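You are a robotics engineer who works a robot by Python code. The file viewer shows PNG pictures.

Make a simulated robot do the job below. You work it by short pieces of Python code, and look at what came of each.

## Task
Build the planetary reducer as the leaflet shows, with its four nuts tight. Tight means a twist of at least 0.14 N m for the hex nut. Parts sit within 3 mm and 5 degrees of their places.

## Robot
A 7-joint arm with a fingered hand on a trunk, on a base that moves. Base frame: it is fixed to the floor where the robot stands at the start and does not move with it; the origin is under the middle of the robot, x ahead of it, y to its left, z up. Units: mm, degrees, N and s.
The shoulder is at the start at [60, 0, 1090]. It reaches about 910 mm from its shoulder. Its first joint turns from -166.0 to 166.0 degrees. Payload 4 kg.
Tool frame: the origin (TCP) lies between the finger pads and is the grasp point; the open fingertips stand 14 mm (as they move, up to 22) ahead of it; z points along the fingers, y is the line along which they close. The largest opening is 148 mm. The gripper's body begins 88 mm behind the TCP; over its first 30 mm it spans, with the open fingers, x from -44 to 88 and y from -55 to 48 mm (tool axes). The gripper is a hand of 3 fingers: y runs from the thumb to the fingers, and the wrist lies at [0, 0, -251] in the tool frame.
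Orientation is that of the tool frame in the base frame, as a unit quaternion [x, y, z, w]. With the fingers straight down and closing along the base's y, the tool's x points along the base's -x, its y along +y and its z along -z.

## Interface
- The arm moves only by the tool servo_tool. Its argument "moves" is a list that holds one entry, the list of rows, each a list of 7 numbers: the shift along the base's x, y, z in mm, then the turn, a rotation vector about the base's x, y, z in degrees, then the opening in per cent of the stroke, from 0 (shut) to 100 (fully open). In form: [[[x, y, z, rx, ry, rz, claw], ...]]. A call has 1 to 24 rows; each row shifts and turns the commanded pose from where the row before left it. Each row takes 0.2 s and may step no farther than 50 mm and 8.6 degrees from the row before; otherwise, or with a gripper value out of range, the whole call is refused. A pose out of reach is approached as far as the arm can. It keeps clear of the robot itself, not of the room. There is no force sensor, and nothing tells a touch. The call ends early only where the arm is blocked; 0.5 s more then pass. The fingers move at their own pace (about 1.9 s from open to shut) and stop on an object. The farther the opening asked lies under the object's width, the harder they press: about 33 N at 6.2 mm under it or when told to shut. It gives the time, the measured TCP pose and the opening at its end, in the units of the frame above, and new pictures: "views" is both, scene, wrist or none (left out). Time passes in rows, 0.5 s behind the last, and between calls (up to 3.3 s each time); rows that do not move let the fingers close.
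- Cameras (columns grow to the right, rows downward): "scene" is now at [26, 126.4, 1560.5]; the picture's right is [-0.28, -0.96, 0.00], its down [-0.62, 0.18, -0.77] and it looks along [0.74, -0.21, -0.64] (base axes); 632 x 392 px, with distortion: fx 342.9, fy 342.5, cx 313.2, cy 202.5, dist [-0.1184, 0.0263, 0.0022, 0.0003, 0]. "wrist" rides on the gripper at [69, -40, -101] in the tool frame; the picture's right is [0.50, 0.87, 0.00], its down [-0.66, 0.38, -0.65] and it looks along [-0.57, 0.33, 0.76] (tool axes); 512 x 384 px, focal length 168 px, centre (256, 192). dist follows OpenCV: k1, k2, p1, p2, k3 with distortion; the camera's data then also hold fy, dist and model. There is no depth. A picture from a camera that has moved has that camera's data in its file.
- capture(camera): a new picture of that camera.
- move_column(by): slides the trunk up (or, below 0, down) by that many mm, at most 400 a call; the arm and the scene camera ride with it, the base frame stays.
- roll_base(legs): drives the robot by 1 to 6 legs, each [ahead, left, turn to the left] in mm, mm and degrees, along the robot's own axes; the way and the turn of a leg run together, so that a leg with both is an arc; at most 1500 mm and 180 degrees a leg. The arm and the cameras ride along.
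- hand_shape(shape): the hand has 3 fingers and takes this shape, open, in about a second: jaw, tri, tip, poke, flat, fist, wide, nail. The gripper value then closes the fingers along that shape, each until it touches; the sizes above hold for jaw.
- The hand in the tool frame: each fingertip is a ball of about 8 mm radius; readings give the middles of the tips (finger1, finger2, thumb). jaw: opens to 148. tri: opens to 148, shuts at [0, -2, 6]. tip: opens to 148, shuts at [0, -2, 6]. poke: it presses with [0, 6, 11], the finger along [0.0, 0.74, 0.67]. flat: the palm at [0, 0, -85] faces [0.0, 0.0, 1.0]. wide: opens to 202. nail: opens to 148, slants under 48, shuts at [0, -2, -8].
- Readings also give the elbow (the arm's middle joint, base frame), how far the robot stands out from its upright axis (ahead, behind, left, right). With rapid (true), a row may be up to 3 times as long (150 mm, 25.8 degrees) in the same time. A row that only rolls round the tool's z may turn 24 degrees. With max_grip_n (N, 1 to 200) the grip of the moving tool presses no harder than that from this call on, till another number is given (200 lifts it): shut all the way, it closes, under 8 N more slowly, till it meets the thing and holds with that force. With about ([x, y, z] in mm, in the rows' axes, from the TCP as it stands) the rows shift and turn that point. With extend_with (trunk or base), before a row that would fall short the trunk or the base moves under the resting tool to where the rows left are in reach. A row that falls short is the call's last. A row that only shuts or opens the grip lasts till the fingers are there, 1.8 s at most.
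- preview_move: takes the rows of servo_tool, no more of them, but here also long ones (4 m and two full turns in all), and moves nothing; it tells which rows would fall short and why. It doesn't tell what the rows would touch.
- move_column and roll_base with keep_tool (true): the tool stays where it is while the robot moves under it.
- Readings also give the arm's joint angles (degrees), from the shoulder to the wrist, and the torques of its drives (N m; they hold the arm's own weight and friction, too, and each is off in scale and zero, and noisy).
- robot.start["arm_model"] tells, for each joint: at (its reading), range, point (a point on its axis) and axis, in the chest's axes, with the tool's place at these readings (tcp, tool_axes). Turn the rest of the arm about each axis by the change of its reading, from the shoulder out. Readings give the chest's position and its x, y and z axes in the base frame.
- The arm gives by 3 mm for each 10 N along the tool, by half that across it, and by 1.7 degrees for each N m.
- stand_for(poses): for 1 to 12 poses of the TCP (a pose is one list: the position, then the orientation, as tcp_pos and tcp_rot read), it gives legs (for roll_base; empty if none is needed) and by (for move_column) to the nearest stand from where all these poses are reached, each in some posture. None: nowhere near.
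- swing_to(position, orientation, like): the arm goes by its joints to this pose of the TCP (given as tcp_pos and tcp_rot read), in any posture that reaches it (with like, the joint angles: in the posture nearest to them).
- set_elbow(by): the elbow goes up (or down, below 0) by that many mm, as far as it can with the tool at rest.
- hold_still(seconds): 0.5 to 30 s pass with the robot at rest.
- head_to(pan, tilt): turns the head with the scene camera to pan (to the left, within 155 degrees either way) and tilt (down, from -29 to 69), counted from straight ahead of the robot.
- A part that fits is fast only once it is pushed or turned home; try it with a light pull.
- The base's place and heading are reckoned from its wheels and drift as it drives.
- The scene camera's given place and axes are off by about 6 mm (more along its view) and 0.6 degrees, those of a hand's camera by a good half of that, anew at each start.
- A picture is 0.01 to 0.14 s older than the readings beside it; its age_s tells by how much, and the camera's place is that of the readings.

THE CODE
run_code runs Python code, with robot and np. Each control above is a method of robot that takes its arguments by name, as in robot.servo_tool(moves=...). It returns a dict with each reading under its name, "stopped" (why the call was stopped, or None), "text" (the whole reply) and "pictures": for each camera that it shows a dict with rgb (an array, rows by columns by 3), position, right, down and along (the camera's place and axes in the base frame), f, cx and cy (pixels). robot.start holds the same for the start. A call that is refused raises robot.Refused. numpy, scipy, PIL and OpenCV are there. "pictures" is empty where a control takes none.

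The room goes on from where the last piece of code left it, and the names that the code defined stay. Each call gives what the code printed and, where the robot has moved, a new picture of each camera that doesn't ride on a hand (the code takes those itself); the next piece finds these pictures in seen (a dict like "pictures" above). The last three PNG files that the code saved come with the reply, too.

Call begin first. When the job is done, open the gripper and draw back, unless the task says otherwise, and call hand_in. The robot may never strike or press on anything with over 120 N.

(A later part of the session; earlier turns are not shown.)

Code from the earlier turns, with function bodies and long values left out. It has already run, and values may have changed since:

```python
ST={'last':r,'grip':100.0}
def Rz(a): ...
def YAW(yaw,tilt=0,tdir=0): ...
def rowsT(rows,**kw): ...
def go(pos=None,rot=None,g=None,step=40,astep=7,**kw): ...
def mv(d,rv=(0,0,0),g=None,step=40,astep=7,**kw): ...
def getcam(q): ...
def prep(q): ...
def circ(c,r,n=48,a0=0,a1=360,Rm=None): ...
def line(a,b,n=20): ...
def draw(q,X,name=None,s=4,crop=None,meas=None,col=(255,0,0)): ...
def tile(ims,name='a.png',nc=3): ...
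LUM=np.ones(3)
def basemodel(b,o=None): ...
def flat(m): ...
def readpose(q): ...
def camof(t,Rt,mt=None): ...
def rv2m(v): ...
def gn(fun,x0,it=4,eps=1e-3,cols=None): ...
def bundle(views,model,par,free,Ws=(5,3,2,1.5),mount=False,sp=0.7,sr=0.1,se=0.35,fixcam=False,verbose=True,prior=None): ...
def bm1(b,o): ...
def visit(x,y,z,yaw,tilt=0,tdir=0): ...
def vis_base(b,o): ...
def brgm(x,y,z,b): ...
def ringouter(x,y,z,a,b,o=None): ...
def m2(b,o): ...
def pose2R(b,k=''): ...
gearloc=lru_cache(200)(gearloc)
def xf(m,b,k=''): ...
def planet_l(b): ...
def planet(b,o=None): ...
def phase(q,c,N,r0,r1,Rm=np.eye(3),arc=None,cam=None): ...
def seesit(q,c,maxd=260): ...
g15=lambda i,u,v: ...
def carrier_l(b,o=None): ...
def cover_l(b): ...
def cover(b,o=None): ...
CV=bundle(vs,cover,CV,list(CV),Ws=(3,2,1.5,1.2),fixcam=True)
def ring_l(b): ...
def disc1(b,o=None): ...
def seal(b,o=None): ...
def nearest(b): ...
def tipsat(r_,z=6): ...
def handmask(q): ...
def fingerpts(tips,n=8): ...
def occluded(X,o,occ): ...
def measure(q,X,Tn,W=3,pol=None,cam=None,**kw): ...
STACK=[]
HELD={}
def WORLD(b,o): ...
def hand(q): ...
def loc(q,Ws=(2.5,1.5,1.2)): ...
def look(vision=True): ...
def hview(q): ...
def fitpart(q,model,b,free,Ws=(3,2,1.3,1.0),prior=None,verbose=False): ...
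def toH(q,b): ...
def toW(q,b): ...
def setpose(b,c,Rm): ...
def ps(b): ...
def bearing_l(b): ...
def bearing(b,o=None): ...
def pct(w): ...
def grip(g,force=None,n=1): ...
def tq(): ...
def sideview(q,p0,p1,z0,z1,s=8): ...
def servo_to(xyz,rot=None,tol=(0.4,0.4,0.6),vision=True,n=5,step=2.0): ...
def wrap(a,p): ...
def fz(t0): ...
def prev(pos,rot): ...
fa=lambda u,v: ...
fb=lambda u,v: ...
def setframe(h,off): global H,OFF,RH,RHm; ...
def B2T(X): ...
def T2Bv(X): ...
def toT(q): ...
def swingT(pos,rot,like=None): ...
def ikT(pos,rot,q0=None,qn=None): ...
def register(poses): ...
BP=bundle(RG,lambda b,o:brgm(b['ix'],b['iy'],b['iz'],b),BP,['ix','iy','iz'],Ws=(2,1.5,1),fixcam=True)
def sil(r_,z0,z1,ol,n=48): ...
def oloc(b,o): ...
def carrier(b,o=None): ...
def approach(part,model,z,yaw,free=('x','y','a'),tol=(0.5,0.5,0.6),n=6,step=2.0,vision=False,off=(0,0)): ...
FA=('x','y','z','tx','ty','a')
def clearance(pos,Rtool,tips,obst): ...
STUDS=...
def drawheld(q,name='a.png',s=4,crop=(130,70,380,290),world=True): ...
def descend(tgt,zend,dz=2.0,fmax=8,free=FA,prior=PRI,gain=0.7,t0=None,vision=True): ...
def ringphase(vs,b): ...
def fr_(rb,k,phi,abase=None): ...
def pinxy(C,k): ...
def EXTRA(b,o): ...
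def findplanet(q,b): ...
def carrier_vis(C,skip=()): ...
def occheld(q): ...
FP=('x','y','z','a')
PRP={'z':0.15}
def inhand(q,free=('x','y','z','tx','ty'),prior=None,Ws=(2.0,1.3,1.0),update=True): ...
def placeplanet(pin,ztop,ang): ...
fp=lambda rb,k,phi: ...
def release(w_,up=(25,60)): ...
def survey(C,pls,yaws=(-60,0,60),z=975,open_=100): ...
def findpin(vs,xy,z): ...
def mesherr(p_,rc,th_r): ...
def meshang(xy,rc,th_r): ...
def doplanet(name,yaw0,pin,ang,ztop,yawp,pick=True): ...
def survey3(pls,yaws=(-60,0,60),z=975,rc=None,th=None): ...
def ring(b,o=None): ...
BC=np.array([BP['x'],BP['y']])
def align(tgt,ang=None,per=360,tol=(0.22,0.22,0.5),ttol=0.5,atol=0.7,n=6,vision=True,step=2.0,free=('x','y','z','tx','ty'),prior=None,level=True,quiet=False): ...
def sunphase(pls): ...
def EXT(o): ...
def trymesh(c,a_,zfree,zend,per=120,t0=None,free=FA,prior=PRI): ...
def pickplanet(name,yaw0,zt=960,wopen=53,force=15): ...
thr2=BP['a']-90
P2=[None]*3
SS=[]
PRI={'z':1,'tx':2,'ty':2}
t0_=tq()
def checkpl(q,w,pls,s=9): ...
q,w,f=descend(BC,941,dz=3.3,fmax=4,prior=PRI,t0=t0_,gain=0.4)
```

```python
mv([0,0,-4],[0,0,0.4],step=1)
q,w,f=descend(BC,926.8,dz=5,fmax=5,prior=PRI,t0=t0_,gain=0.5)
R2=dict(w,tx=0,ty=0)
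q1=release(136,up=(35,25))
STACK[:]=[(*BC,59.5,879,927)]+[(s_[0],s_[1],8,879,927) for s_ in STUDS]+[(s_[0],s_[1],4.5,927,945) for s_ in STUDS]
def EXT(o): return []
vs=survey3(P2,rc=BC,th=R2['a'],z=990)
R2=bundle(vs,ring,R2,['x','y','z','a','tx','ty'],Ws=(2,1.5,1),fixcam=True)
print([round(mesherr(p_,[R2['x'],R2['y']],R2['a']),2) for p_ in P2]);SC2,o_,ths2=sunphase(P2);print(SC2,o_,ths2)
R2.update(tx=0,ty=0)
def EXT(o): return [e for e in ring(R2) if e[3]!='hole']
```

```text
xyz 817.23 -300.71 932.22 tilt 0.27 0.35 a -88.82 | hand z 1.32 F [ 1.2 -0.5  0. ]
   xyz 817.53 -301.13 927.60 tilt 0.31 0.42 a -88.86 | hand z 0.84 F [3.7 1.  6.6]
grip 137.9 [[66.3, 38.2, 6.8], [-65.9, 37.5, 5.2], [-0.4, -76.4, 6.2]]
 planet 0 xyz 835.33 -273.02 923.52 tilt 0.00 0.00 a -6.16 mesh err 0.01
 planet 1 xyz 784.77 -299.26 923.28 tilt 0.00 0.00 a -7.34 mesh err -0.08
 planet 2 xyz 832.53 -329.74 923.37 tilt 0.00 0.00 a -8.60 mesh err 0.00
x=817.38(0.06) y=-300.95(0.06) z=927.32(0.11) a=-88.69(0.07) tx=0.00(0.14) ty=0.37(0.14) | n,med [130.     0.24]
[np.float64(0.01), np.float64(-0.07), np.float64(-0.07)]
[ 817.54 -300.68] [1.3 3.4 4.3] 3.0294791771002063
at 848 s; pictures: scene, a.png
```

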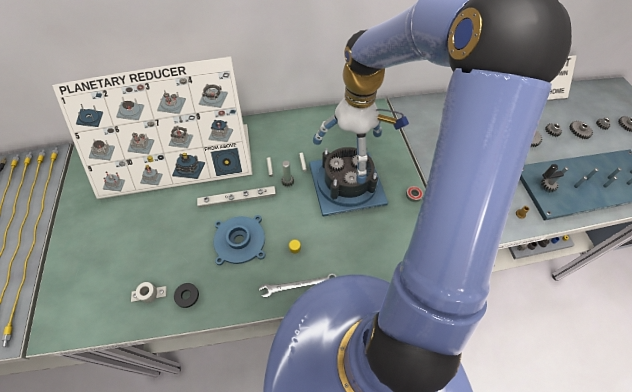

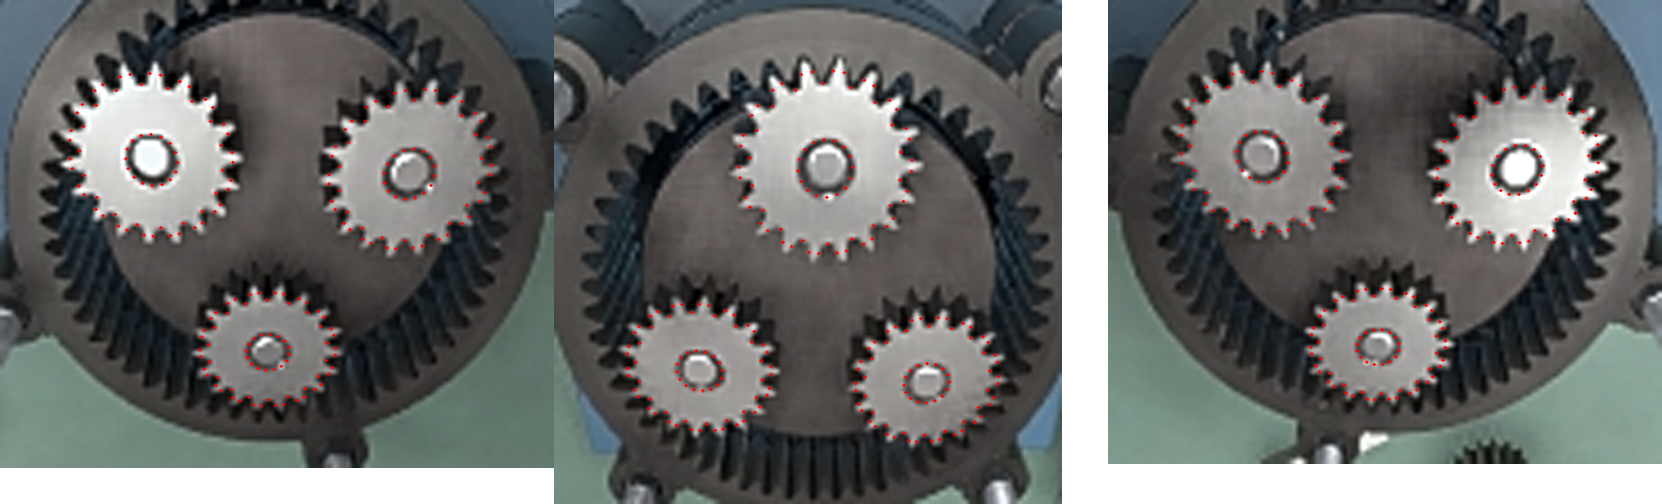

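```python
def sunm(b,o=None):
    X,Tn=gearloc(15,b['rr'],14.8,b['hw'],0.3)
    ol=oloc(b,o);pol=np.tile(-LUM,(len(X),1))
    out=[(X,Tn,-LUM,'teeth'),circ([0,0,b['h']],b['r'],24)+(-LUM,'top')]
    if ol is not None:
        d=ol[:2]/np.linalg.norm(ol[:2]);keep=(X[:,:2]@d>-2)|(np.abs(X[:,0]*d[1]-X[:,1]*d[0])>13.5)
        key=tuple(np.round(d*3))
        X=X.copy();X[~keep]+=[0,0,5000.]   # hidden teeth are put out of the picture
        out[0]=(X,Tn,-LUM,'teeth')
    return xf(out,b)
SN=dict(x=850,y=-148.6,z=863.8,a=0,rr=12.7,hw=1.08,h=65.3,r=9.06)
ph=[]
for q in SS:
    o=getcam(q)[0];ph.append(phase(q,[850,-148.6,863.8],15,14,16,arc=(np.degrees(np.arctan2(o[1]+148.6,o[0]-850)),96)))
print(np.round(ph,2));SN['a']=np.degrees(np.angle(sum(m*np.exp(1j*15*np.radians(a_)) for a_,m in ph)))/15
SN=bundle(SS,sunm,SN,['x','y','z','a','rr','hw','h','r'],Ws=(1.5,1.2,1),fixcam=True)
go([850,-180,1010],YAW(0));go([SN['x'],SN['y'],990],g=pct(45));go([SN['x'],SN['y'],950],step=8)
q,b=approach(SN,sunm,925,0,tol=(1,1,2))
q,b=approach(SN,sunm,903,0,tol=(0.6,0.6,1))
draw(q,flat(sunm(b,getcam(q)[0]))[0],'a.png',6,crop=(180,110,330,270));
```

```text
[[-1.12  0.45]
 [ 0.81  0.37]
 [ 1.84  0.27]
 [-1.98  0.29]]
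x=849.84(0.08) y=-149.19(0.07) z=866.12(0.31) a=-1.11(0.34) rr=12.66(0.13) hw=1.09(0.09) h=62.90(0.36) r=8.84(0.07) | n,med [51.5   0.12]
 approach 2 err [ 0.75 -0.44 -0.07] [-0.37 -0.08  0.02] xyz 849.48 -149.05 866.12 tilt 0.00 0.00 a -0.79
 approach 2 err [-0.11  0.05  0.29] [-0.01  0.12  0.14] xyz 850.52 -148.81 866.12 tilt 0.00 0.00 a -1.11
at 859 s; pictures: scene, a.png
```

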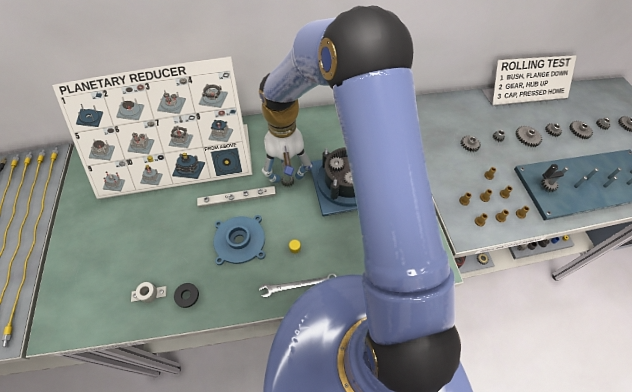

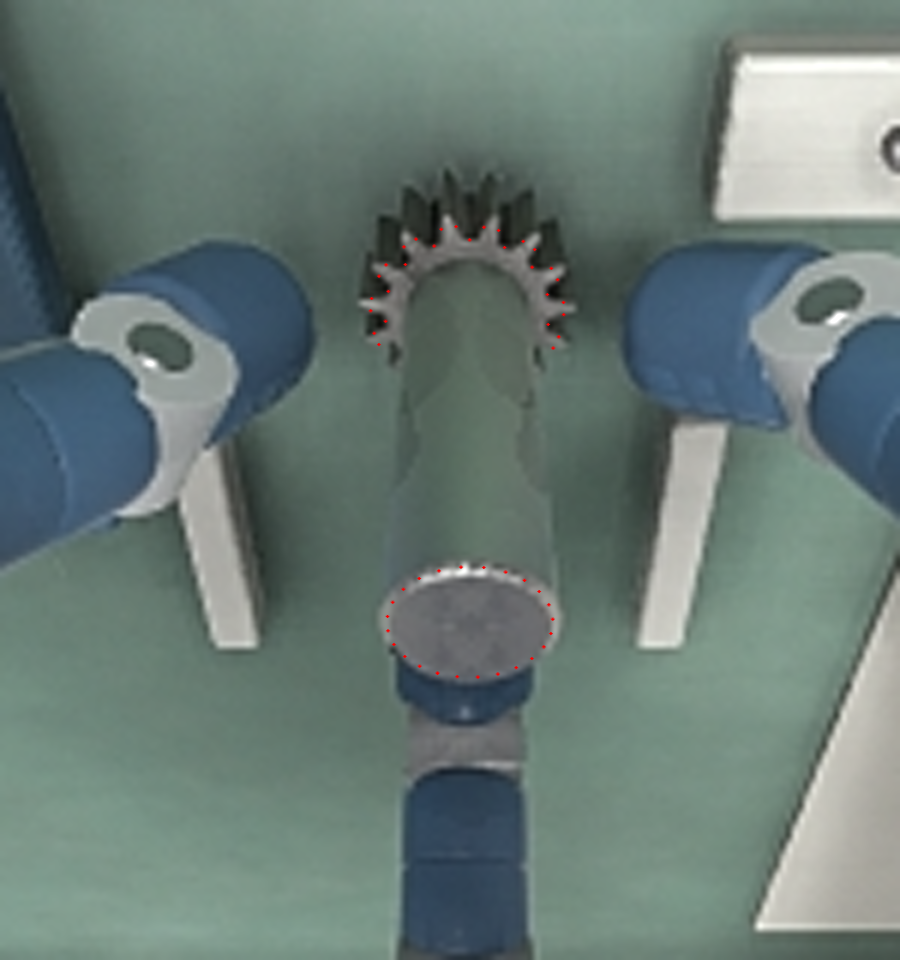

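```python
q,b=approach(SN,sunm,917,0,tol=(0.5,0.5,1));SN['r']=9.3
grip(0,5,3);grip(0,20,2)
q=look(False);b=fitpart(q,sunm,b,['x','y','a'],Ws=(2,1.5,1));bh=toH(q,b);print(ps(b),'|',ps(bh))
print(ps(fitpart(hview(q),sunm,bh,['x','y','tx','ty','a'],Ws=(2,1.3,1),verbose=True)))
HELD.update(b=bh,cyl=[(17,-17,0),(10,0,63)],model=sunm);HELD['z0']=bh['z']
mv([0,0,20],step=4);q=look(False);print(ps(inhand(q,FA,prior={'z':0.3})))
drawheld(q,s=6,crop=(180,110,330,270),world=False);
```

```text
approach 1 err [ 0.09 -0.16 -0.94] [0.   0.09 0.17] xyz 850.26 -149.21 866.12 tilt 0.00 0.00 a -0.97
grip 14.1 [[13.1, 8.3, 5.4], [-14.4, 7.6, 6.1], [0.9, -15.3, 5.9]]
grip 13.6 [[12.6, 6.8, 5.9], [-12.6, 8.3, 5.6], [1.0, -14.9, 5.7]]
xyz 850.54 -149.30 866.12 tilt 0.00 0.00 a -1.58 | xyz 0.22 -0.14 -51.30 tilt -0.01 0.06 a -1.42
x=0.11(0.16) y=-0.17(0.19) tx=0.39(0.36) ty=1.47(0.91) a=-1.29(0.70) | n,med [33.   0.1]
xyz 0.11 -0.17 -51.30 tilt 0.39 1.47 a -1.29
xyz 0.79 -0.63 -51.33 tilt -0.42 0.53 a -1.35
at 865 s; pictures: scene, a.png
```

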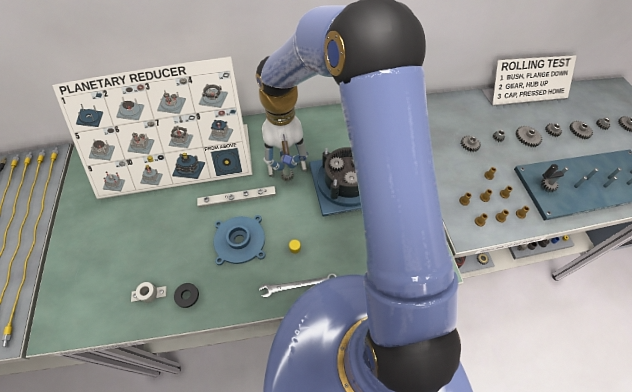

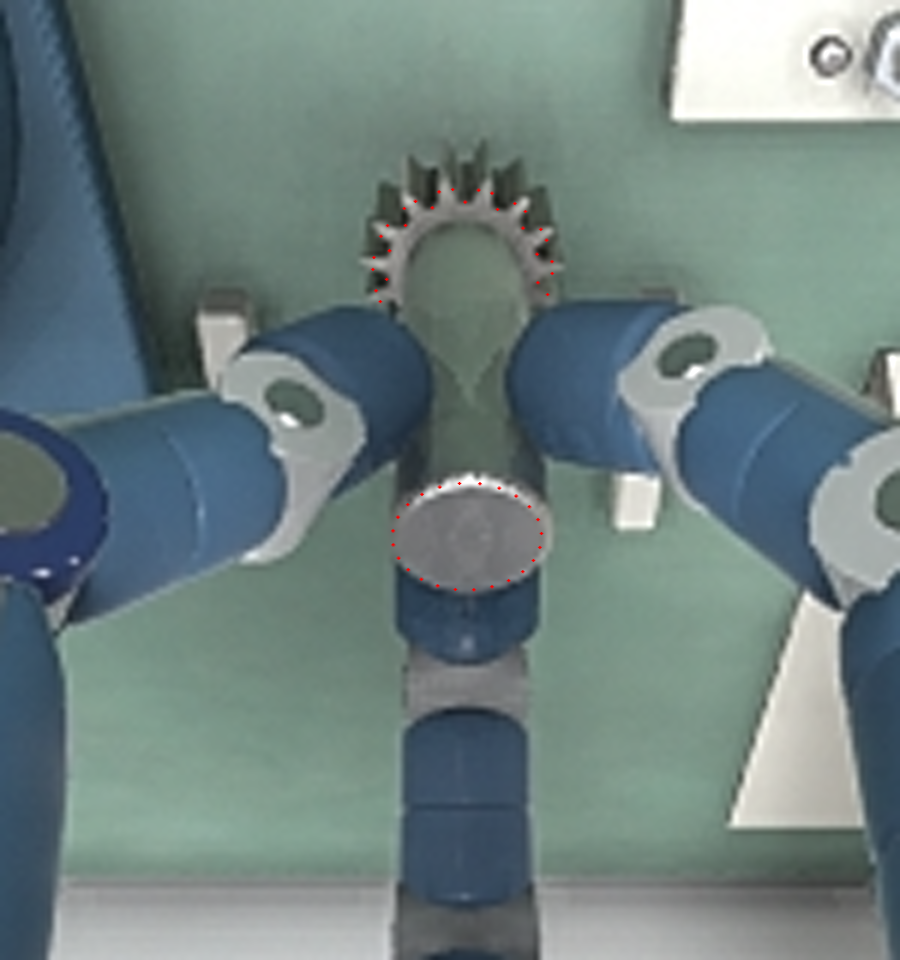

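```python
HELD['b'].update(tx=0,ty=0)
def topcheck(q):
    h=hview(q);h['mask']=np.zeros_like(h['mask']);b=HELD['b']
    t=fitpart(h,disc1,dict(x=0.2,y=-0.1,z=b['z']+b['h'],r=9.4,pol=-LUM),['x','y','r'],Ws=(2,1.5,1));print('  top',round(t['x'],2),round(t['y'],2),'r',round(t['r'],2),'gear',round(b['x'],2),round(b['y'],2))
go([850,-149,1035],step=15);go([*SC2,1035],YAW(4),step=15);q=look();print(ps(inhand(q,FP,PRP)));topcheck(q)
q,w=align([*SC2,955],ths2,24,tol=(0.8,0.8,2),free=FP,prior=PRP,quiet=True)
q,w=align([*SC2,942],ths2,24,tol=(0.35,0.35,0.7),atol=0.8,free=FP,prior=PRP,n=7,quiet=True);topcheck(q)
t0_=tq()
q,w,f=descend(SC2,935,dz=3.5,fmax=3.5,free=FP,prior=PRP,t0=t0_,gain=0.5)
drawheld(q,s=6,crop=(160,70,350,250));
```

```text
xyz 0.86 -0.53 -51.31 tilt 0.00 0.00 a -0.80
  top 1.08 0.38 r 9.5 gear 0.86 -0.53
 al 3 err [-0.55  0.03  1.09] rot [ 0.21 -0.09 -0.1 ] | hand xyz 0.93 -0.52 -51.31 tilt 0.00 0.00 a -0.92
 al 2 err [-0.18 -0.17 -0.5 ] rot [ 0.18 -0.08  0.01] | hand xyz 0.93 -0.54 -51.31 tilt 0.00 0.00 a -1.03
  top 1.1 0.41 r 9.48 gear 0.93 -0.54
   xyz 817.24 -301.24 938.90 tilt -0.26 0.04 a 3.24 | hand z -51.30 F [-0.1 -0.9  2.5]
   xyz 818.23 -301.43 938.20 tilt -0.25 -0.04 a 3.30 | hand z -51.31 F [-1.3  0.3  7.9]
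at 877 s; pictures: scene, a.png
```

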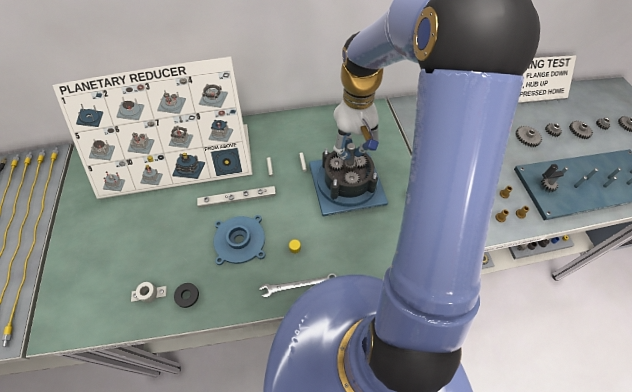

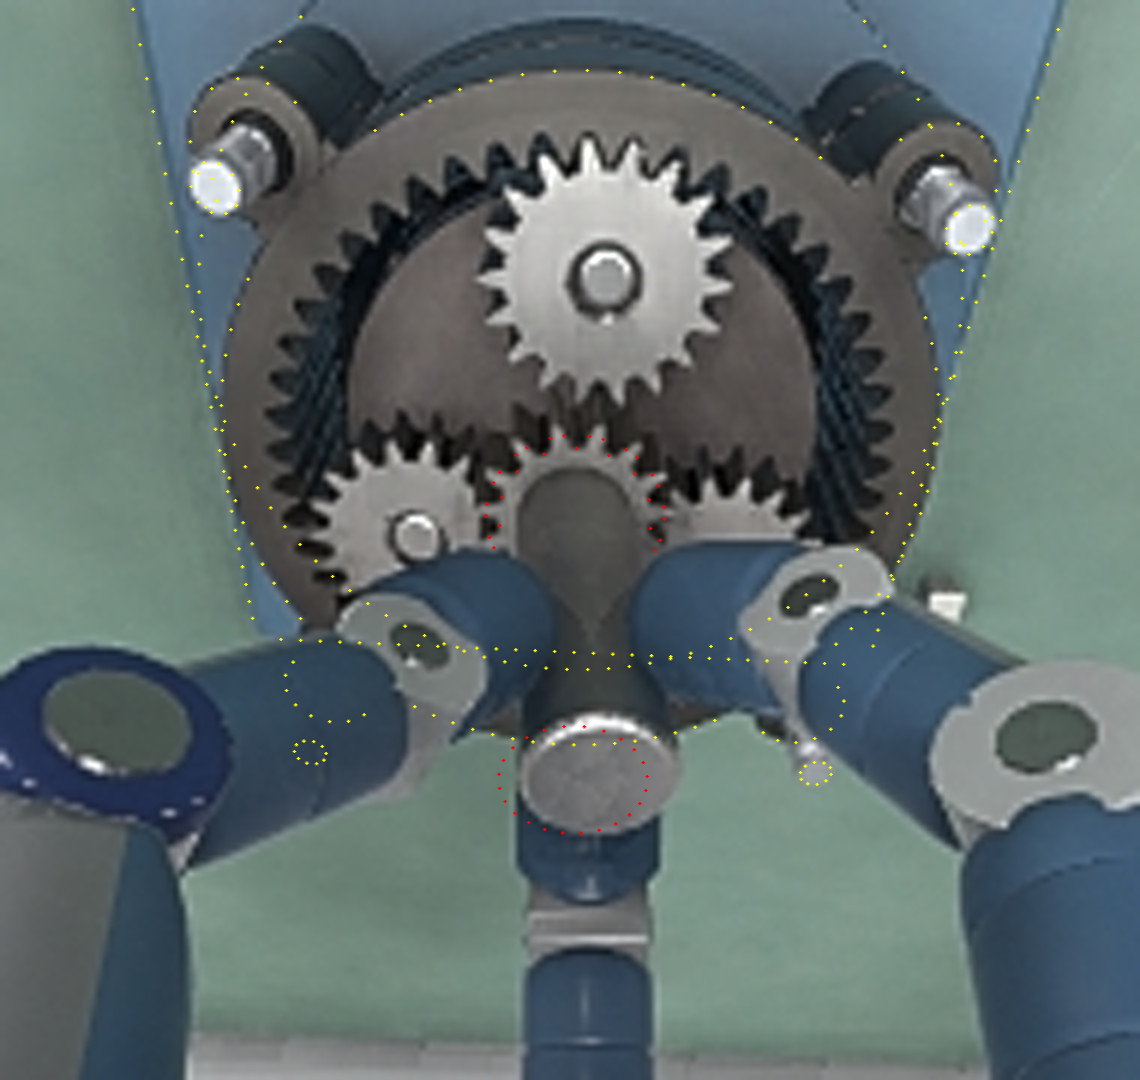

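```python
mv([0,0,9],step=1.5);q=look();w=toW(q,inhand(q,FP,PRP));print(ps(w),ps(HELD['b']),fz(t0_)[:3]);topcheck(q)
q['occ']=occheld(q)
for k in range(3):
    b=fitpart(q,planet,P2[k],['x','y','a'],Ws=(1.5,1.2,1),verbose=True)
drawheld(q,s=6,crop=(160,70,350,250));
```

```text
xyz 816.95 -300.25 943.83 tilt -0.20 0.03 a 1.95 xyz 1.31 -0.46 -51.31 tilt 0.00 0.00 a -2.11 [-2.51  0.16  0.81]
  top 1.05 0.35 r 9.53 gear 1.31 -0.46
x=835.30(0.25) y=-272.79(0.35) a=-4.78(1.24) | n,med [22.    0.14]
x=784.73(0.10) y=-299.38(0.10) a=-7.30(0.34) | n,med [64.   0.1]
x=832.87(0.18) y=-330.14(0.16) a=-8.64(0.67) | n,med [44.   0.1]
at 879 s; pictures: scene, a.png
```

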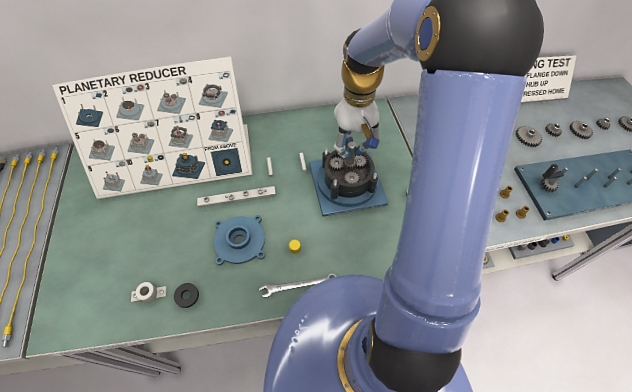

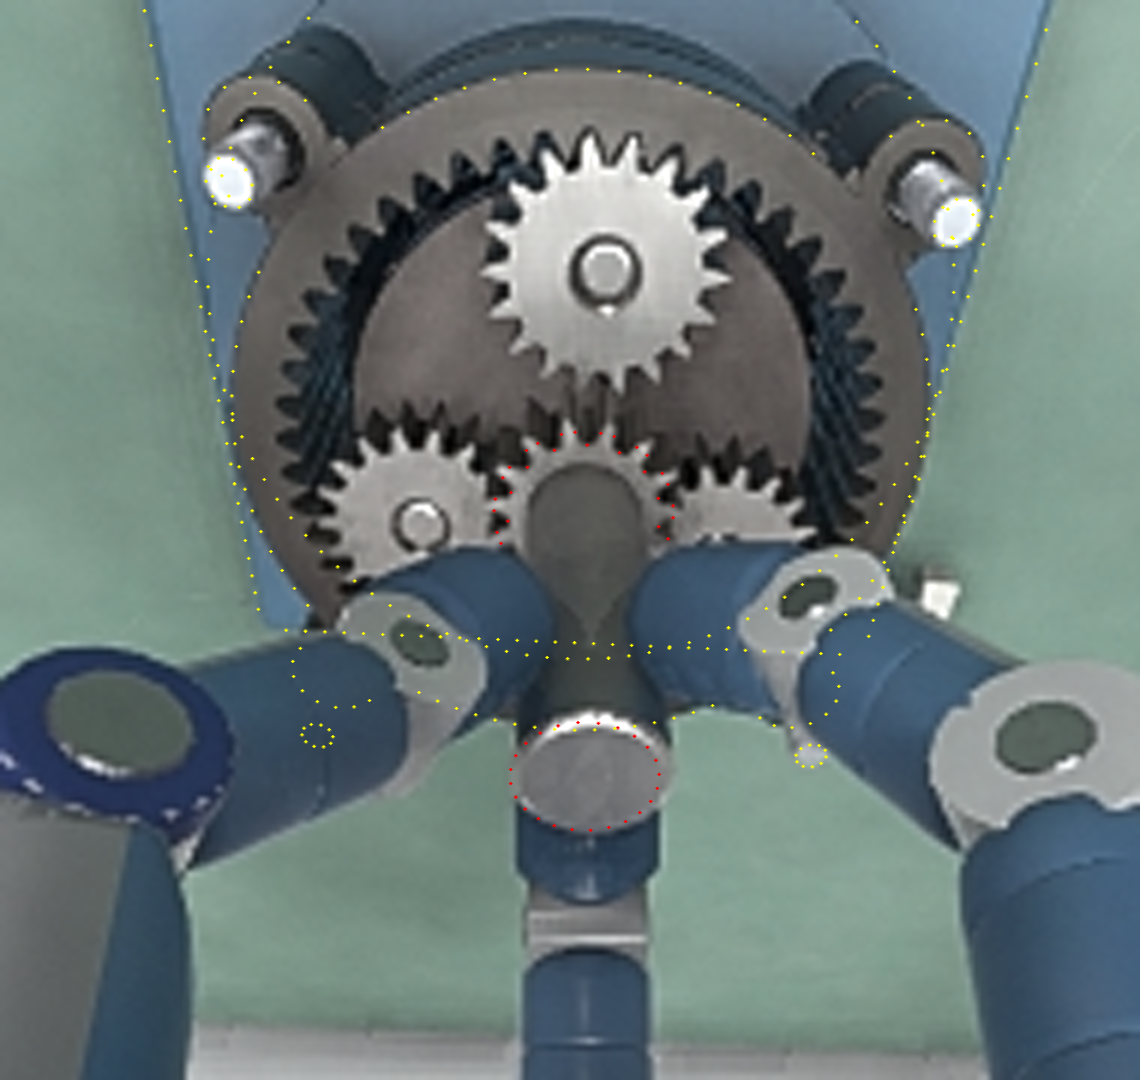

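```python
def wiggle(dz,n=16,rad=0.5,ang=3,turns=2,about=None,g=None):
    t_=np.linspace(0,2*np.pi*turns,n+1);env=np.sin(np.linspace(0,np.pi,n+1))**0.5
    X=np.stack([rad*env*np.cos(t_),rad*env*np.sin(t_),np.linspace(0,dz,n+1),0*t_,0*t_,ang*np.sin(t_*1.5)],1)
    return rowsT([list(d)+[ST['grip'] if g is None else g] for d in np.diff(X,axis=0)])
q,w=align([*SC2,941.3],2.4,24,tol=(0.35,0.35,0.7),atol=0.6,free=FP,prior=PRP,n=7,quiet=True)
wiggle(-3.5);q=look();w=toW(q,inhand(q,FP,PRP));f=fz(t0_);print(ps(w),f[:3])
if f[2]<4: q,w,f=descend(SC2,932,dz=3,fmax=3.5,free=FP,prior=PRP,t0=t0_,gain=0.5)
topcheck(q);drawheld(q,s=6,crop=(160,70,350,250));
```

```text
al 6 err [-0.12  0.33 -0.64] rot [ 0.18 -0.14  0.12] | hand xyz 1.31 -0.28 -51.31 tilt 0.00 0.00 a -1.76
xyz 817.49 -300.27 939.51 tilt -0.19 0.39 a 2.37 [-1.45 -0.51  0.35]
   xyz 817.61 -299.92 935.59 tilt -0.20 0.49 a 3.00 | hand z -51.31 F [-1.1 -0.5  0.3]
   xyz 816.70 -300.50 932.23 tilt -0.19 0.39 a 2.73 | hand z -51.31 F [-0.2 -0.3  0. ]
  top 1.05 0.53 r 9.57 gear 1.77 -0.41
at 890 s; pictures: scene, a.png
```

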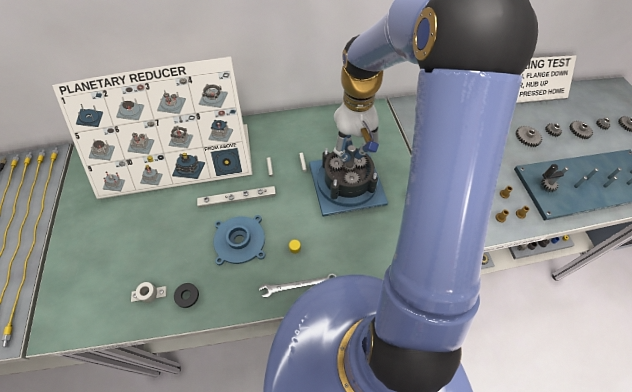

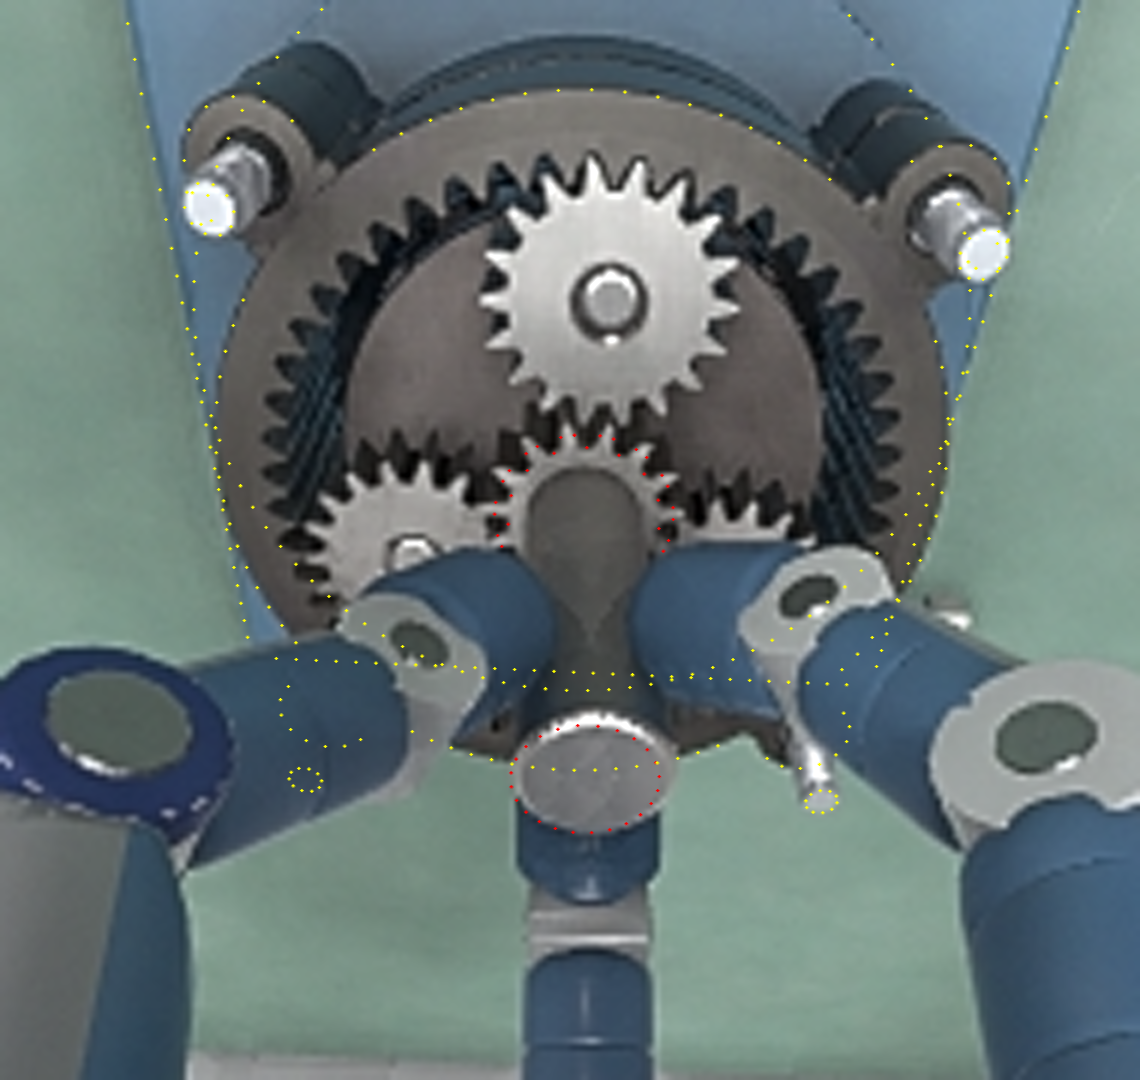

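```python
q,w,f=descend(BC+[0.2,0.2],926.3,dz=4,fmax=3.5,free=FP,prior=PRP,t0=t0_,gain=0.6)
mv([0,0,0],[0,0,24],astep=2);HELD['b']['tx']=0;q=look();w=toW(q,inhand(q,FP,PRP));print(ps(w),fz(t0_))
mv([0,0,0],[0,0,-3],astep=1);q=look();w=toW(q,inhand(q,FP,PRP));print(ps(w),fz(t0_))
SN2=dict(w,z=925.9,tx=0,ty=0)
grip(pct(40),200,2);HELD.clear();mv([0,0,45],step=5)
STACK.append((*BC,10.5,926,989))
for p_ in P2:
    v_=Rz(4).apply([p_['x']-817.4,p_['y']+300.9,0]);p_.update(x=817.4+v_[0],y=-300.9+v_[1])
vs=survey3(P2,rc=BC,th=R2['a'],z=1025)
print([round(np.degrees(np.arctan2(p_['y']+301,p_['x']-817.3))%120,1) for p_ in P2])
SN2=bundle(vs,sunm,SN2,['x','y','z','a','tx','ty'],Ws=(2,1.3,1),fixcam=True)
tile([draw(x,flat(sunm(SN2,getcam(x)[0]))[0][-24:],s=4,crop=(180,50,330,230)) for x in vs],'b.png',3)
```

```text
xyz 817.61 -301.24 928.24 tilt -0.21 0.39 a 2.28 | hand z -51.31 F [-0.8 -0.3  0.5]
   xyz 817.10 -300.92 926.92 tilt -0.18 0.44 a 2.36 | hand z -51.31 F [ 0.4 -0.4 -0.7]
   xyz 817.25 -301.00 925.97 tilt -0.17 0.41 a 2.32 | hand z -51.31 F [ 0.4 -0.5 -0.2]
xyz 817.40 -300.45 926.02 tilt -0.04 0.40 a 24.73 [-0.19 -1.11  0.87  0.39 -0.04  0.03]
xyz 817.25 -300.87 926.12 tilt 0.02 0.38 a 22.41 [-1.29 -1.22  1.31  0.31 -0.41 -0.  ]
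grip 39.2 [[24.3, 14.7, 6.3], [-24.0, 14.4, 6.5], [0.4, -28.6, 6.2]]
 planet 0 xyz 832.76 -271.39 923.53 tilt 0.00 0.00 a 4.65 mesh err 0.01
 planet 1 xyz 784.09 -301.67 923.50 tilt 0.00 0.00 a 5.79 mesh err -0.06
 planet 2 xyz 834.74 -328.79 923.64 tilt 0.00 0.00 a 3.41 mesh err -0.04
[np.float64(62.4), np.float64(61.2), np.float64(62.1)]
x=817.47(0.13) y=-300.58(0.12) z=925.75(0.25) a=22.53(0.42) tx=0.09(0.17) ty=0.14(0.16) | n,med [48.    0.13]
at 910 s; pictures: scene, a.png, b.png
```

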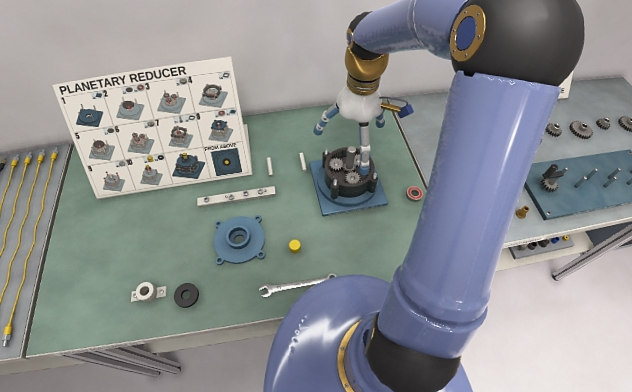

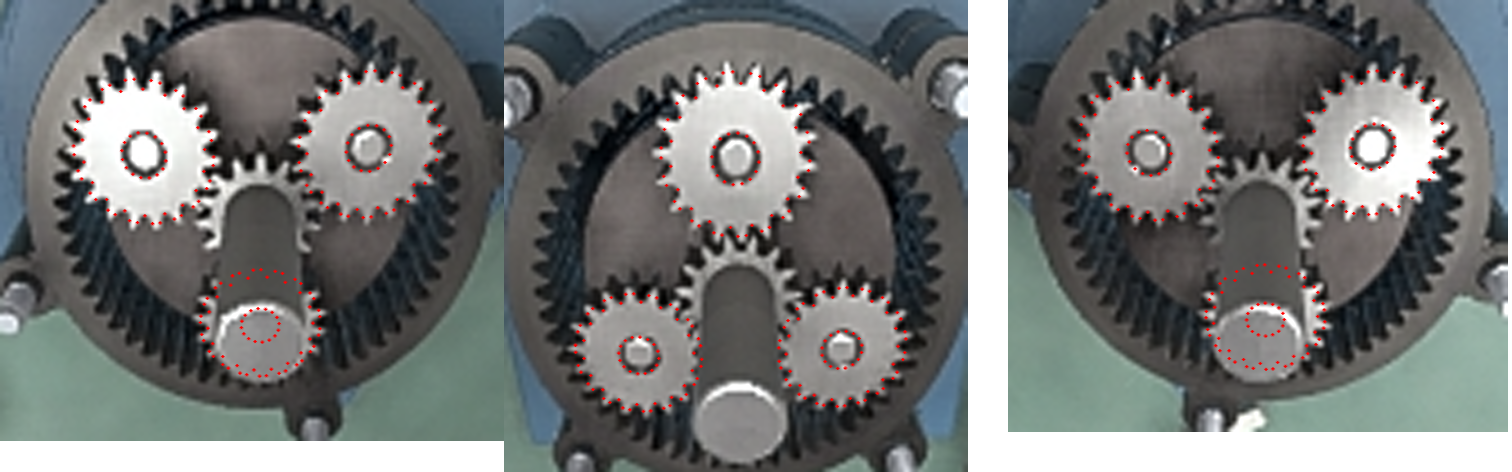

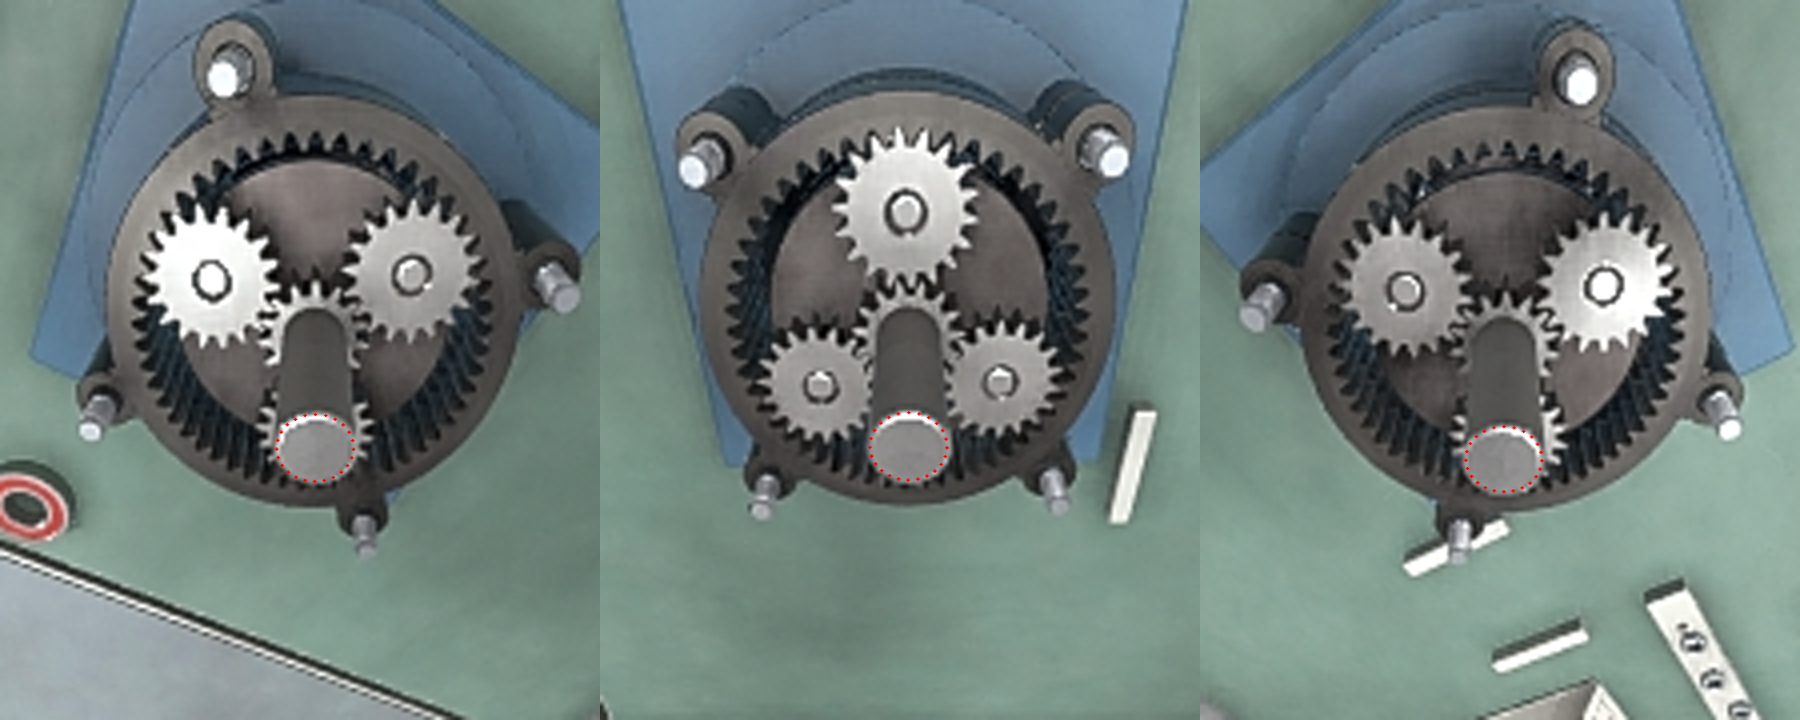

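```python
def cover(b,o=None):
    out=[circ([0,0,b['hh']],b['rhi'],36)+(LUM,'hubin'),circ([0,0,b['hh']],b['rho'],36)+(0*LUM,'hubout')]
    for k in range(4):
        out.append(circ([0,0,0],b['rro'],16,45+90*k+12,45+90*k+78)+(0*LUM,'ro'))
        c=Rz(45+90*k).apply([b['rs'],0,0])
        out.append(circ(c,b['rh'],12)+(0*LUM,'hole'))
        out.append(circ(c,b['re'],8,45+90*k-100,45+90*k+100)+(0*LUM,'ear'))
    return xf(out,b)
CV.update(re=9.2,rs=68.03,rro=60.7,rh=4.9)
go([760,-130,1030],YAW(20));go([CV['x'],CV['y'],1000],YAW(0),g=pct(70));go([CV['x'],CV['y'],915],step=15)
q=look(False);b=bundle([q]+CV['vs'],cover,CV,['x','y','z','a','hh','rhi','rho'],Ws=(2,1.5,1),fixcam=True)
q,b=approach(CV,cover,890,lambda b:b['a'],tol=(1,1,2))
q,b=approach(CV,cover,873,lambda b:b['a'],tol=(0.6,0.6,0.6));t0_=tq()
grip(0,7,3);grip(0,25,2)
q=look(False);b=fitpart(q,cover,b,['x','y','a'],Ws=(3,2,1.3));bh=toH(q,b);print(ps(b),'|',ps(bh))
print(ps(fitpart(hview(q),cover,bh,list(FA),Ws=(2,1.3,1))))
HELD.update(b=bh,cyl=[(61,-8,0),(28,0,15.5)],model=cover)
mv([0,0,15],step=3);q=look(False);print(ps(inhand(q,FA,prior={})),fz(t0_))
drawheld(q,s=4,crop=(90,60,420,300),world=False);
```

```text
x=703.44(0.03) y=-12.58(0.03) z=857.22(0.08) a=-0.62(0.04) hh=15.68(0.13) rhi=21.72(0.05) rho=27.72(0.05) | n,med [194.83   0.32]
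 approach 2 err [-0.57  0.15 -0.08] [-0.06 -0.35 -0.07] xyz 703.49 -12.54 857.27 tilt 0.00 0.00 a -0.54
 approach 6 err [ 0.35 -0.18  0.4 ] [-0.01  0.11 -0.02] xyz 704.52 -12.15 857.27 tilt 0.00 0.00 a -0.56
grip 52.5 [[29.2, 16.3, 5.3], [-29.9, 16.8, 6.5], [0.3, -32.9, 7.1]]
grip 52.2 [[29.2, 15.8, 4.4], [-29.0, 16.0, 5.6], [0.2, -31.4, 4.3]]
xyz 702.83 -12.18 857.27 tilt 0.00 0.00 a -0.67 | xyz -0.03 0.84 -13.88 tilt 0.05 0.04 a -0.08
xyz 0.05 0.82 -14.04 tilt 0.03 -0.21 a -0.05
xyz 0.00 0.93 -14.20 tilt -0.06 -0.16 a 0.33 [-1.37 -2.04 -6.03  0.37 -0.33  0.03]
at 925 s; pictures: scene, a.png
```

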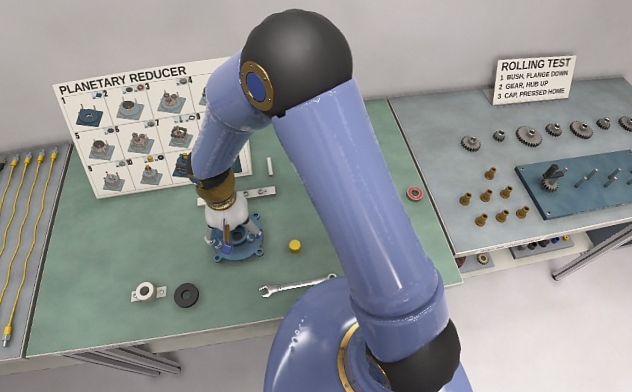

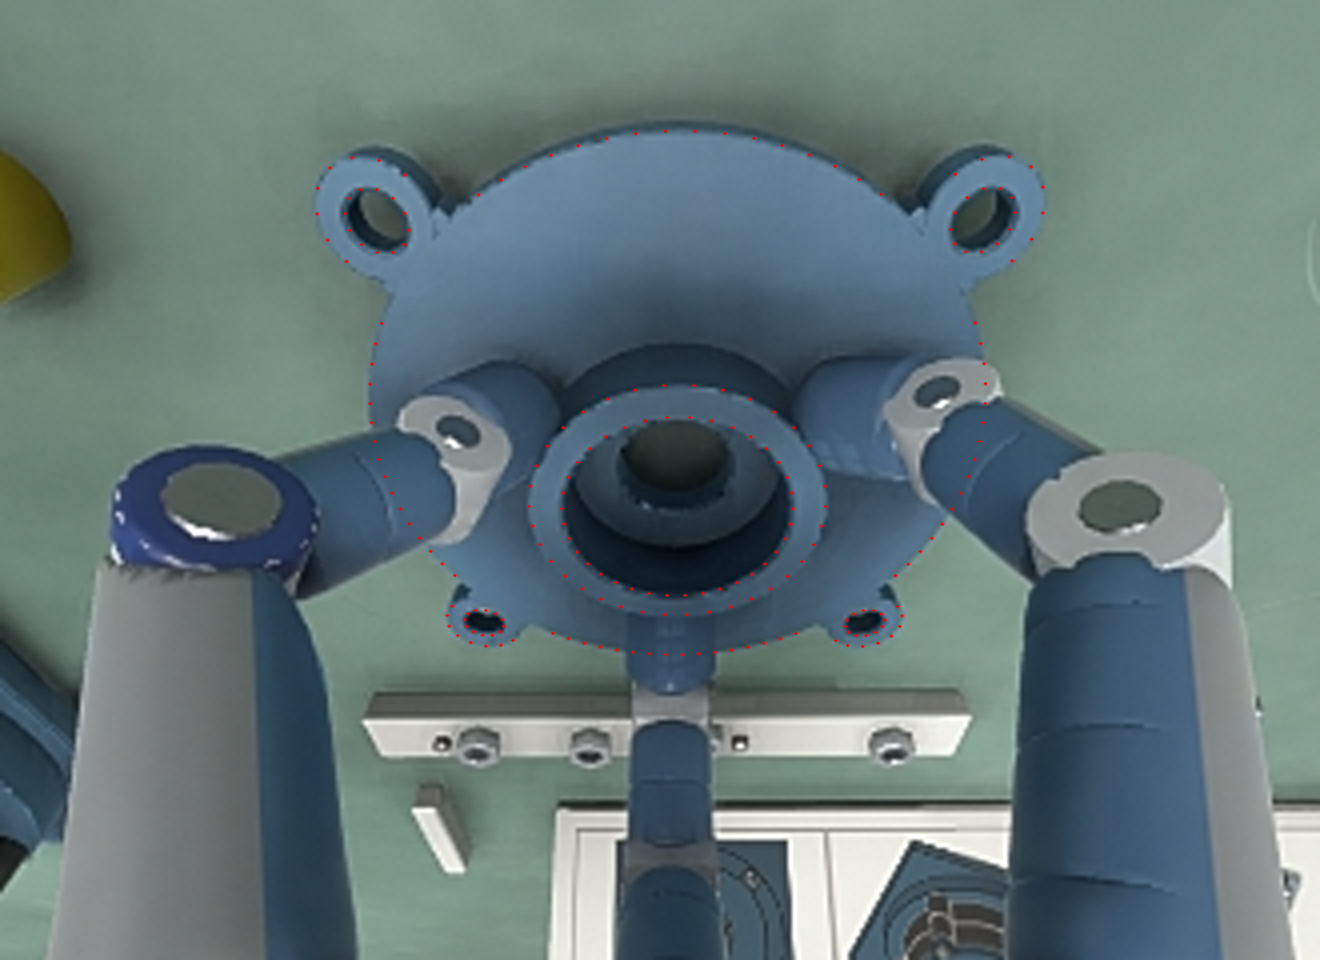

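```python
mv([0,0,155],step=15);go([*BC,1043],YAW(BP['a']),step=20,astep=5)
q=look();print(ps(inhand(q,FA,prior={})),q['D'],q['sd'])
CT=np.array([817.3,-300.85])
q,w=align([*CT,1003],BP['a'],360,tol=(0.6,0.6,1.5),ttol=0.45,atol=0.4,free=FA,prior=PRI,quiet=True)
t0_=tq()
q,w,f=descend(CT,988,dz=5,fmax=4,prior=PRI,t0=t0_,gain=0.6)
if f[2]<4: q,w,f=descend(CT,962,dz=9,fmax=4,prior=PRI,t0=t0_,gain=0.6)
if f[2]<4: q,w=align([*BC,958],BP['a'],360,tol=(0.55,0.55,0.8),ttol=0.5,atol=0.3,free=FA,prior=PRI,quiet=True)
drawheld(q,s=4,crop=(90,20,420,300));
```

```text
xyz 0.68 1.49 -14.38 tilt -0.32 0.50 a -0.15 [ 0.4   0.2   0.57 -0.    0.   -0.03] [0.13 0.16 0.24 0.04 0.04 0.04]
 al 2 err [ 0.3  -0.12 -0.22] rot [ 0.09 -0.07 -0.32] | hand xyz 0.73 1.63 -14.40 tilt -0.43 0.54 a 0.23
   xyz 816.83 -299.95 998.66 tilt -0.15 0.15 a 1.79 | hand z -14.41 F [ 0.2 -0.5 -0.2]
   xyz 816.08 -302.38 993.11 tilt 0.19 -0.15 a 2.32 | hand z -14.52 F [0.6 0.2 0.4]
   xyz 817.64 -299.83 987.74 tilt 0.13 -0.09 a 1.94 | hand z -14.52 F [ 2.2 -0.1 -0.6]
   xyz 817.52 -300.87 977.91 tilt 0.16 0.02 a 1.92 | hand z -14.47 F [ 2.1 -0.2 -0.3]
   xyz 817.63 -301.12 968.25 tilt 0.21 -0.00 a 1.88 | hand z -14.43 F [ 2.6 -0.  -0.7]
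   xyz 817.63 -300.48 960.59 tilt 0.42 -0.19 a 1.78 | hand z -14.52 F [ 3.9 -0.6  0. ]
 al 3 err [-0.41 -0.07  0.71] rot [ 0.08  0.04 -0.12] | hand xyz 0.65 1.69 -14.69 tilt 0.09 0.16 a 0.54
at 950 s; pictures: scene, a.png
```

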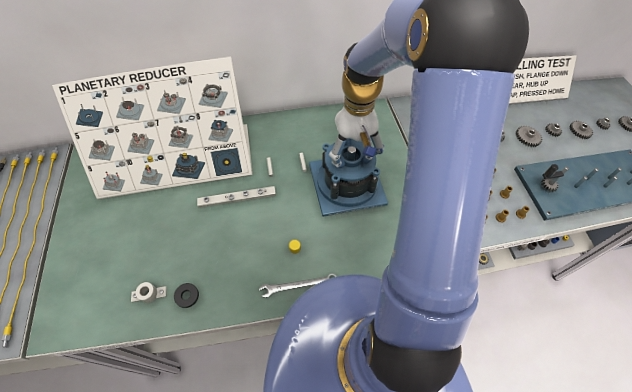

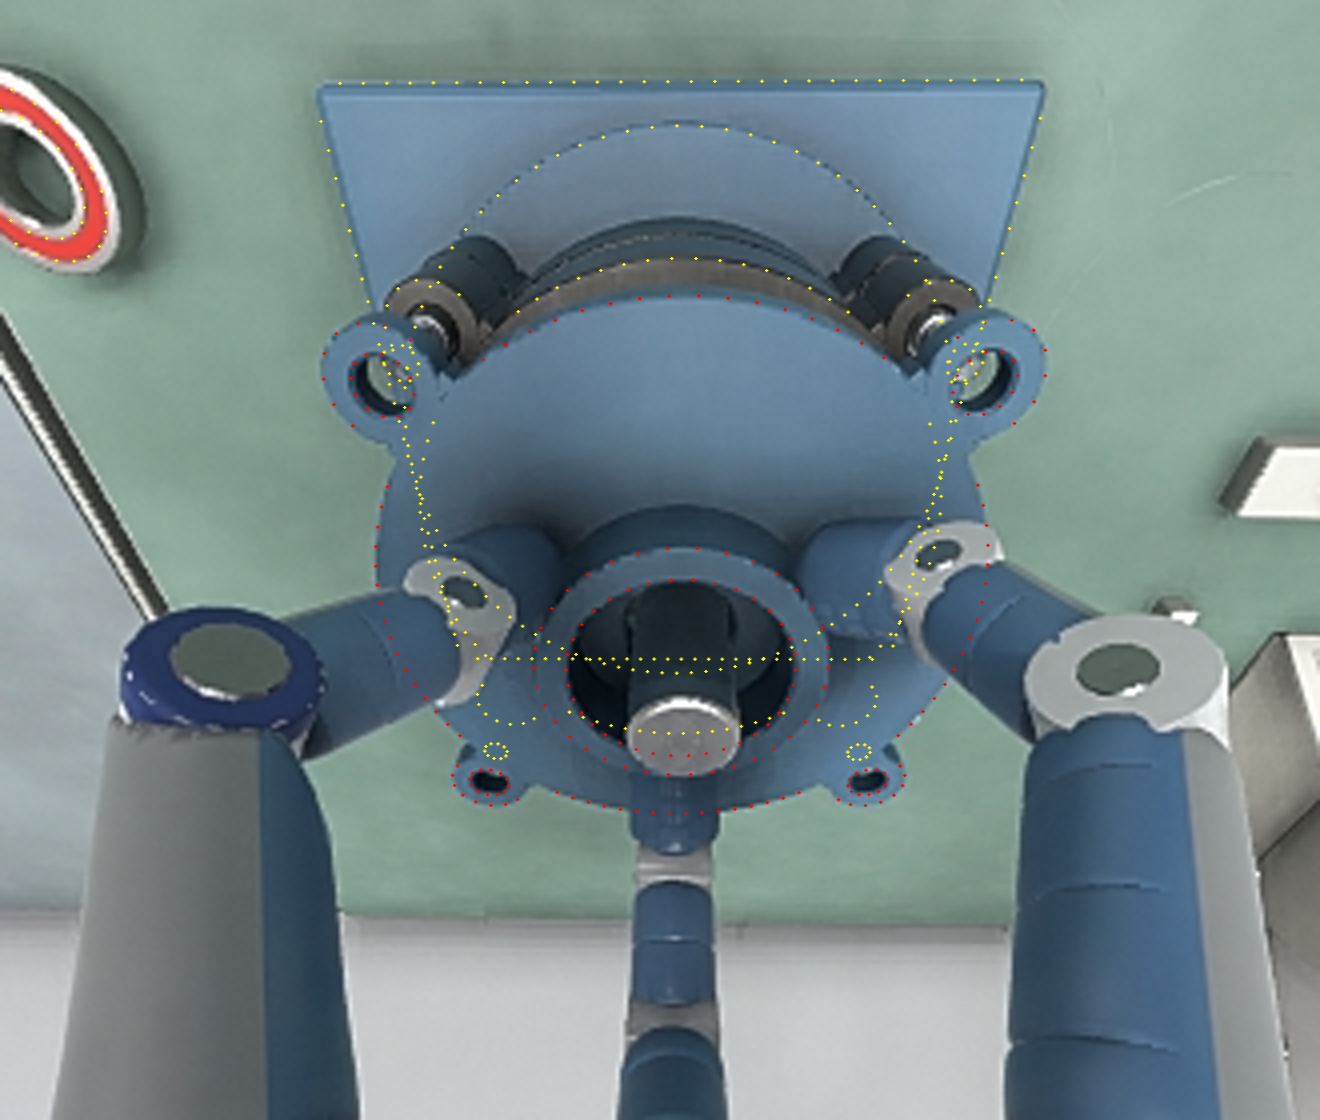

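```python
q,w,f=descend(BC,947,dz=4,fmax=4,prior=PRI,t0=t0_,gain=0.5)
if f[2]<4: q,w,f=descend(CT,934.6,dz=4.5,fmax=4.5,prior=PRI,t0=t0_,gain=0.5)
drawheld(q,s=4,crop=(90,20,420,300));
```

```text
xyz 817.02 -302.19 953.78 tilt -0.23 0.34 a 1.62 | hand z -14.52 F [ 1.  -0.4  1.7]
   xyz 817.45 -301.09 950.09 tilt -0.09 0.25 a 1.58 | hand z -14.62 F [ 1.5 -0.6 -0.6]
   xyz 817.40 -300.87 946.41 tilt -0.06 0.07 a 1.54 | hand z -14.65 F [ 1.  -0.7 -0.3]
   xyz 817.72 -300.98 942.61 tilt 0.06 0.13 a 1.60 | hand z -14.88 F [3.  1.1 0.3]
   xyz 817.46 -301.08 936.65 tilt -0.07 0.13 a 1.79 | hand z -14.99 F [ 2.5 -0.4 -0.3]
   xyz 817.58 -301.02 935.58 tilt -0.13 0.10 a 1.54 | hand z -14.90 F [ 1.7 -0.5  1. ]
   xyz 817.47 -300.98 935.69 tilt -0.05 0.12 a 1.56 | hand z -14.71 F [ 2.2 -0.6  5.1]
at 960 s; pictures: scene, a.png
```

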